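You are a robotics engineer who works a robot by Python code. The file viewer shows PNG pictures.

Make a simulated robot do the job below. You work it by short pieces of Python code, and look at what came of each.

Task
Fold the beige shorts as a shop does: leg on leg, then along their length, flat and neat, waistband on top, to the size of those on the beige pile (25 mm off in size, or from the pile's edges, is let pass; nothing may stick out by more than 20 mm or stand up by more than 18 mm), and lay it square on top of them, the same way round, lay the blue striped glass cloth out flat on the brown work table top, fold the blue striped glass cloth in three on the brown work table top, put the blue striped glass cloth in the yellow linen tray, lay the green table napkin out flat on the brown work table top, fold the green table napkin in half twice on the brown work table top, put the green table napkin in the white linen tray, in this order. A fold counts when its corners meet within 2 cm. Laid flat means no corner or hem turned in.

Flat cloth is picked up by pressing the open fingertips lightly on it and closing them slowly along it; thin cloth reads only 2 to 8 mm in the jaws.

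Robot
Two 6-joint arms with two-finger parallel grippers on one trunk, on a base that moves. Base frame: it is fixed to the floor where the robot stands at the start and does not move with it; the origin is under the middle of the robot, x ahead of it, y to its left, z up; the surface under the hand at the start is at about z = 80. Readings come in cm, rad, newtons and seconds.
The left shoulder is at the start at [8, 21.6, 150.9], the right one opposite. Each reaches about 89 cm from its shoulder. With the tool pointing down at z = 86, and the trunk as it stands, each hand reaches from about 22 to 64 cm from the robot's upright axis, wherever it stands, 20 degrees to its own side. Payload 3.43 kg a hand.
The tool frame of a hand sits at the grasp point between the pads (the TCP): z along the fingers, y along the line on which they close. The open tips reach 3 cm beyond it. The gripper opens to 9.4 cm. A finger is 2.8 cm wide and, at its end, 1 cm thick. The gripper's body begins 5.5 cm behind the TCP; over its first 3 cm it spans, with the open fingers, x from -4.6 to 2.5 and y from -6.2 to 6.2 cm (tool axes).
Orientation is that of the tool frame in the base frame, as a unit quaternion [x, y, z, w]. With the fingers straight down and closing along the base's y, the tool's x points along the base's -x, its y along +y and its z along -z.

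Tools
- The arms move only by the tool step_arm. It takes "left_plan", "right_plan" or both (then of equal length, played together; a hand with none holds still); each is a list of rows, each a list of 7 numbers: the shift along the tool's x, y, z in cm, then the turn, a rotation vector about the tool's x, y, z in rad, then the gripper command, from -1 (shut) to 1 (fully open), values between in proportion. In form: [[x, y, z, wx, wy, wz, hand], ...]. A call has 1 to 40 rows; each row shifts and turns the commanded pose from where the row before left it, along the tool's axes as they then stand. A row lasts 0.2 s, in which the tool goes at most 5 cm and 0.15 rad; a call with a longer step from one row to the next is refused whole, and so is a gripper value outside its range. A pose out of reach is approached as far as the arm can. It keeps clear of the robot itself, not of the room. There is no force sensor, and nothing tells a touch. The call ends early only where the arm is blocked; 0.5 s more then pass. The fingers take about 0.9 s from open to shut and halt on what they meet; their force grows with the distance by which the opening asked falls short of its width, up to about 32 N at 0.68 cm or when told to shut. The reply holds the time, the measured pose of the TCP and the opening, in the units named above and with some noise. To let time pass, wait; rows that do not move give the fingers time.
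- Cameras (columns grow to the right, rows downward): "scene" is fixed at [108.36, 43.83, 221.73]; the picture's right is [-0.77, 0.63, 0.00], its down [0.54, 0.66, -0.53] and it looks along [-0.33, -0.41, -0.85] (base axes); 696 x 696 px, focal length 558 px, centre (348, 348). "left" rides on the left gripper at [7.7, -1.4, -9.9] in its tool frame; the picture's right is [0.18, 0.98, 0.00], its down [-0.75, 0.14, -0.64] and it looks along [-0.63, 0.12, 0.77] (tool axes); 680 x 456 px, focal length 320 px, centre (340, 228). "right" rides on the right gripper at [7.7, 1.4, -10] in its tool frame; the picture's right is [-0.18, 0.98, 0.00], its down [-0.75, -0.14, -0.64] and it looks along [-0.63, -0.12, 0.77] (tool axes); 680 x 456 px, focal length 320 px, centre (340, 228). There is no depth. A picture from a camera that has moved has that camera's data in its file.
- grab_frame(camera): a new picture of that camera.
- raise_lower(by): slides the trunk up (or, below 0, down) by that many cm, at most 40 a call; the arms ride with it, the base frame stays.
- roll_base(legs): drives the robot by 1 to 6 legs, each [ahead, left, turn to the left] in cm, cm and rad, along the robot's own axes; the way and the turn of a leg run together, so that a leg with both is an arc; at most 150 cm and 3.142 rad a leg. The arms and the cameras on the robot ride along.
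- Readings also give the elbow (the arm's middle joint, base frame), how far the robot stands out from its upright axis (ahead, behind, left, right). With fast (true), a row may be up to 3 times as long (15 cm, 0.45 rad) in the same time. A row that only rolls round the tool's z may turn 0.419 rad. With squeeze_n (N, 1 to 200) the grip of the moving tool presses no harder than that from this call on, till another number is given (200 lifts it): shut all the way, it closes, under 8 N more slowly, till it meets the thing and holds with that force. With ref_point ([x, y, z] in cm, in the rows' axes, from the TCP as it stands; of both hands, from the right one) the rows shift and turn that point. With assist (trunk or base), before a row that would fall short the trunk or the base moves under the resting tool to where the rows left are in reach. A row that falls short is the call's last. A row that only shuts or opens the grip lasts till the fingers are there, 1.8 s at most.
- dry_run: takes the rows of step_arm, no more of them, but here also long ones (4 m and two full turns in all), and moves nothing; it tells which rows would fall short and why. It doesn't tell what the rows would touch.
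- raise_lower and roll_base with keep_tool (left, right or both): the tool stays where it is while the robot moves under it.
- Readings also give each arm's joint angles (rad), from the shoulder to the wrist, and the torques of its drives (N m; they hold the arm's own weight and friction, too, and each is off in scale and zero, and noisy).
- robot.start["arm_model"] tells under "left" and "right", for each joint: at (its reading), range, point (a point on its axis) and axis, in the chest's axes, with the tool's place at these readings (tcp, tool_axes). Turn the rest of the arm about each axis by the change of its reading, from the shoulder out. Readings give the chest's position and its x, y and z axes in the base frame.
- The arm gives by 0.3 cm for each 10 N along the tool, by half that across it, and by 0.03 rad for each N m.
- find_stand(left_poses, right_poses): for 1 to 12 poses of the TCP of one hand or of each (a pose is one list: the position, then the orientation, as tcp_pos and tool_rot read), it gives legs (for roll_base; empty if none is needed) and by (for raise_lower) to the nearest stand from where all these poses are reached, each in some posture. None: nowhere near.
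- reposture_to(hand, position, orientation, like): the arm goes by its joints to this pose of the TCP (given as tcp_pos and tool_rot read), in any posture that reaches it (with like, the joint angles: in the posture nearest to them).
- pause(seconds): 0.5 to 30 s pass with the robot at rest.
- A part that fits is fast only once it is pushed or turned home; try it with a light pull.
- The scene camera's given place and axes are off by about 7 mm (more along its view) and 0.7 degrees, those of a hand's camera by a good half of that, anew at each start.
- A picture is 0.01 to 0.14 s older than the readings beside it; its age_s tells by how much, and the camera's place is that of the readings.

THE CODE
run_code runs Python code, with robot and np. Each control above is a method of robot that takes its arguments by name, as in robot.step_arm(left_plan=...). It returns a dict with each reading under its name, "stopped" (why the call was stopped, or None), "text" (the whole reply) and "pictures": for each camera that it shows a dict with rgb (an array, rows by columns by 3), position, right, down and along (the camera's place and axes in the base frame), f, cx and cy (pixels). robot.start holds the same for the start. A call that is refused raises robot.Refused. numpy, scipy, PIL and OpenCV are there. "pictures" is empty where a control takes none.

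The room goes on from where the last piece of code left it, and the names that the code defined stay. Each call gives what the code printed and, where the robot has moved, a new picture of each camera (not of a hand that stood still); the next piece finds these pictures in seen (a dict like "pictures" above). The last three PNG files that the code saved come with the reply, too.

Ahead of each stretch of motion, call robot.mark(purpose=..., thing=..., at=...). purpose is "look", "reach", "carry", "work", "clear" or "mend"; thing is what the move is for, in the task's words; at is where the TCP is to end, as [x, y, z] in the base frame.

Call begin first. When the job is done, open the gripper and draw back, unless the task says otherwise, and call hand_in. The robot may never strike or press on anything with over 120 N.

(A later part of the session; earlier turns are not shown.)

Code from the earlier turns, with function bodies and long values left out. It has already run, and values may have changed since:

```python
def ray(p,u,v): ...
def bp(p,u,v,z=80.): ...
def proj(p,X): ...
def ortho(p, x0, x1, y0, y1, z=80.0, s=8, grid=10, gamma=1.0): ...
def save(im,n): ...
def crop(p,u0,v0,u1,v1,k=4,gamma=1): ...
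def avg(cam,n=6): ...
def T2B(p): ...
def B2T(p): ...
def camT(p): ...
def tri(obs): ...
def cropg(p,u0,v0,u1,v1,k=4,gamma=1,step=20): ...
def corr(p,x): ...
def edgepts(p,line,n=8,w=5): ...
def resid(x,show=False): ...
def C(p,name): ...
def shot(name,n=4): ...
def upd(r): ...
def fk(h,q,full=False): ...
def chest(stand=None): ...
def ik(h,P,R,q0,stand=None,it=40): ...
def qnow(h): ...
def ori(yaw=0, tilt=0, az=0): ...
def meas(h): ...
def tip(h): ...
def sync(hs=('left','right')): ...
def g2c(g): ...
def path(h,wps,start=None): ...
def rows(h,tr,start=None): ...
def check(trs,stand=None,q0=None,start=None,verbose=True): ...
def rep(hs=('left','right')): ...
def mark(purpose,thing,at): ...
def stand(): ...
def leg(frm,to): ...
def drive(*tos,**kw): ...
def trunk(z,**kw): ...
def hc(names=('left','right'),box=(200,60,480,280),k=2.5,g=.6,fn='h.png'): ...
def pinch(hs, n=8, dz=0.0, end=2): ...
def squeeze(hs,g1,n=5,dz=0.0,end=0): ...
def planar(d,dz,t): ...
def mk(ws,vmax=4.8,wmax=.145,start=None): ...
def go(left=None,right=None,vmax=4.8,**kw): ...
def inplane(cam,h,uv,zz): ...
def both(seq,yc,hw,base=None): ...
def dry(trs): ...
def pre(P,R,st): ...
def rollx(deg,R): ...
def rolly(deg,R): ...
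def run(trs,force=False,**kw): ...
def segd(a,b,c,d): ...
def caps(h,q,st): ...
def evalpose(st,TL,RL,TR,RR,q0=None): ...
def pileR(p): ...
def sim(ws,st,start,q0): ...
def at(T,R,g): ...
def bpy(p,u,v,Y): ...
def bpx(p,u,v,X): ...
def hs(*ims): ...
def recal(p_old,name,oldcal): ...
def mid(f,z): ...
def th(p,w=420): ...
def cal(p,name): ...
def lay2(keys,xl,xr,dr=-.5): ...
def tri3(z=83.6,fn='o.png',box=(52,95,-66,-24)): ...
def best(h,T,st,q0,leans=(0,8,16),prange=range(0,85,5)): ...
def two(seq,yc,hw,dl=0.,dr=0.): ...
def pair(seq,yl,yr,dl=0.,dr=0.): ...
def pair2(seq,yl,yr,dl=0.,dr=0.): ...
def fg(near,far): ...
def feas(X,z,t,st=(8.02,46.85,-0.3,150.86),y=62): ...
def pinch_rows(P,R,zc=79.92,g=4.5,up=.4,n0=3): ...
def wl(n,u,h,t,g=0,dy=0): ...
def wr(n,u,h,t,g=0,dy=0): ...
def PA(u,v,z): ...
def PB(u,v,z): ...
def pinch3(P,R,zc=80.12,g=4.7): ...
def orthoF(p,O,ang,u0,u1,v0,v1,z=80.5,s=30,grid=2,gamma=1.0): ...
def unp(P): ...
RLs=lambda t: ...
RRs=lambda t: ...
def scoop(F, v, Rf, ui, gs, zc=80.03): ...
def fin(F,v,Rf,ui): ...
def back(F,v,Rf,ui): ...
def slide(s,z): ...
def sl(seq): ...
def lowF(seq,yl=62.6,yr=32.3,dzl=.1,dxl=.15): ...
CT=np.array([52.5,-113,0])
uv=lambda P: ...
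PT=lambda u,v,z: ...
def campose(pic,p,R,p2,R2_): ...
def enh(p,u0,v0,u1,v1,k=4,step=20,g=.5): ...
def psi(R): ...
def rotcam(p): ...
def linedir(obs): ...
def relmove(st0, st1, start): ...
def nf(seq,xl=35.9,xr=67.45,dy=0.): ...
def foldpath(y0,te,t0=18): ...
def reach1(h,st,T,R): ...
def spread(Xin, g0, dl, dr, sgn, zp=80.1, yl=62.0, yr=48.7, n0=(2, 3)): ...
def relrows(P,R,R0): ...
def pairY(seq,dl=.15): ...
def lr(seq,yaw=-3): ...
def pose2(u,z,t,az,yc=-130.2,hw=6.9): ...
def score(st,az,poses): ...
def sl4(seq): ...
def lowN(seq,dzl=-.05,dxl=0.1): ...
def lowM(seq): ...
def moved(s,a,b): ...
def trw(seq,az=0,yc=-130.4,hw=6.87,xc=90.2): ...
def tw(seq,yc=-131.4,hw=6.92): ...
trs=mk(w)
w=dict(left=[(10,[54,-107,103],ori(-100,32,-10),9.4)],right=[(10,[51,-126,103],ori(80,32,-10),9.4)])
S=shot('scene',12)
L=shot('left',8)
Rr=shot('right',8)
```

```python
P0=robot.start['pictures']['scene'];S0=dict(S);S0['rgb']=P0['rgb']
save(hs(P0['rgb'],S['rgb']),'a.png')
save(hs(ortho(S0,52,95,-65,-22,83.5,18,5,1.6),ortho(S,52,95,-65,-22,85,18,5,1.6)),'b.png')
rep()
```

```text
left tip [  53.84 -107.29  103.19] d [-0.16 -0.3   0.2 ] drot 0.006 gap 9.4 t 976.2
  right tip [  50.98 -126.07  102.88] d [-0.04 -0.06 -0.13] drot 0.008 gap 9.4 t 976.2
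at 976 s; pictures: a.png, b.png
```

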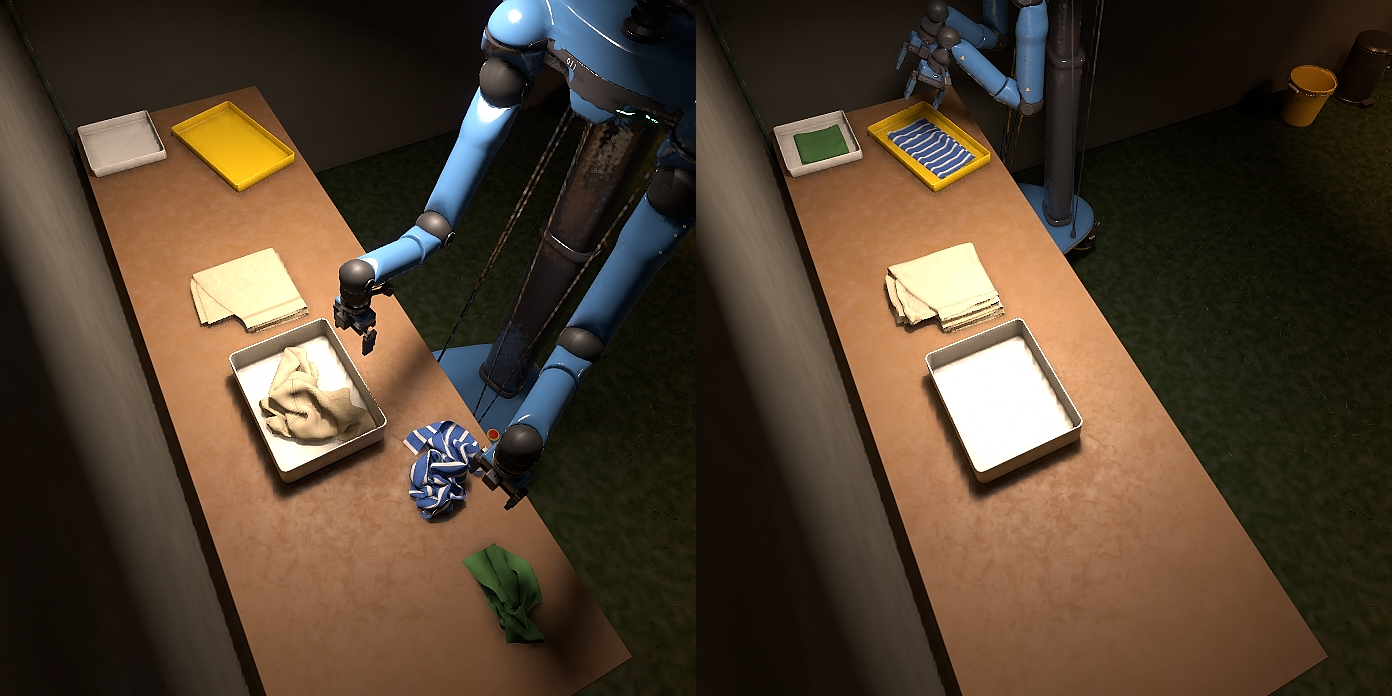

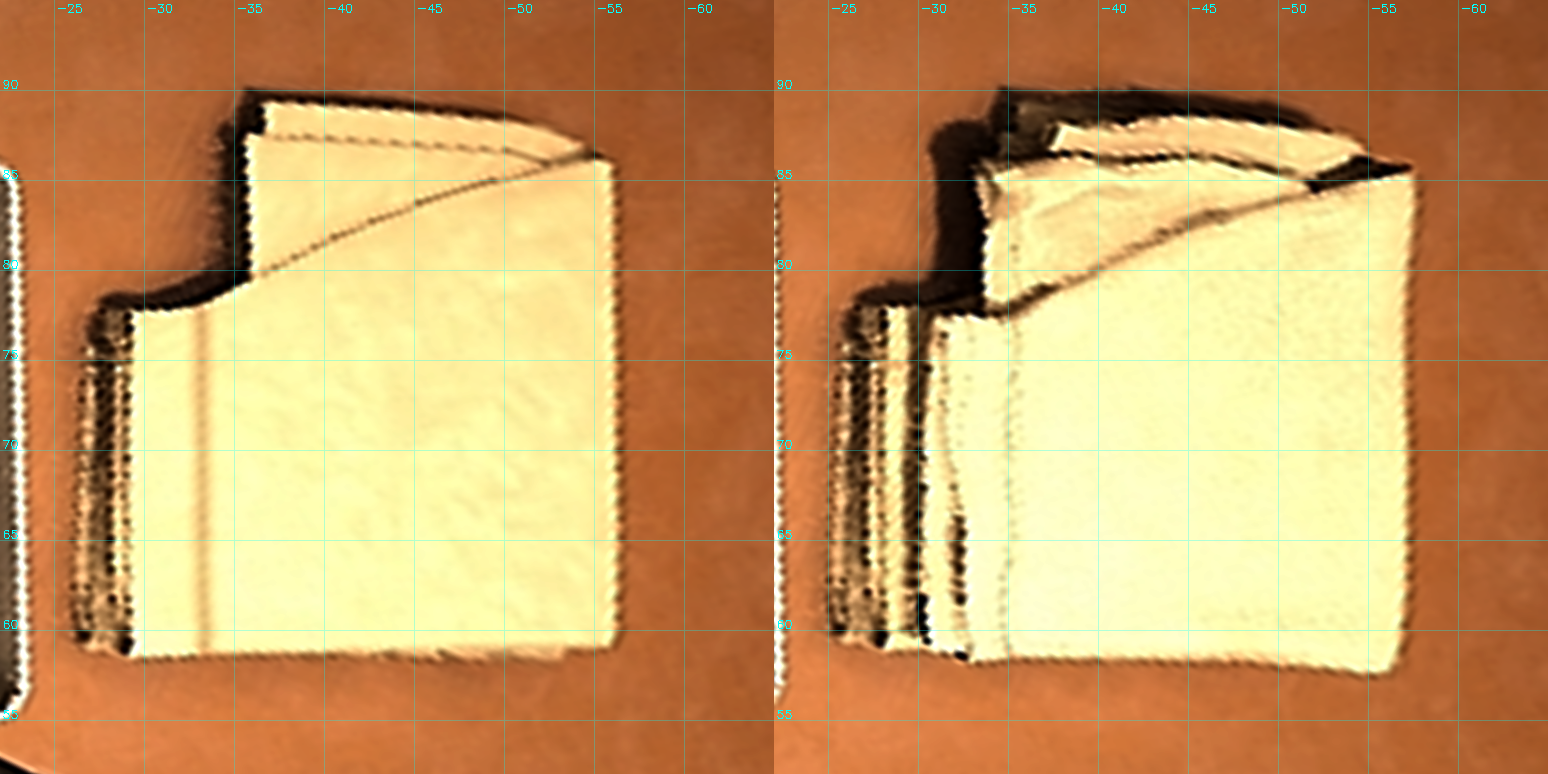

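Request:
hand_in()

```text
Handed in.
```

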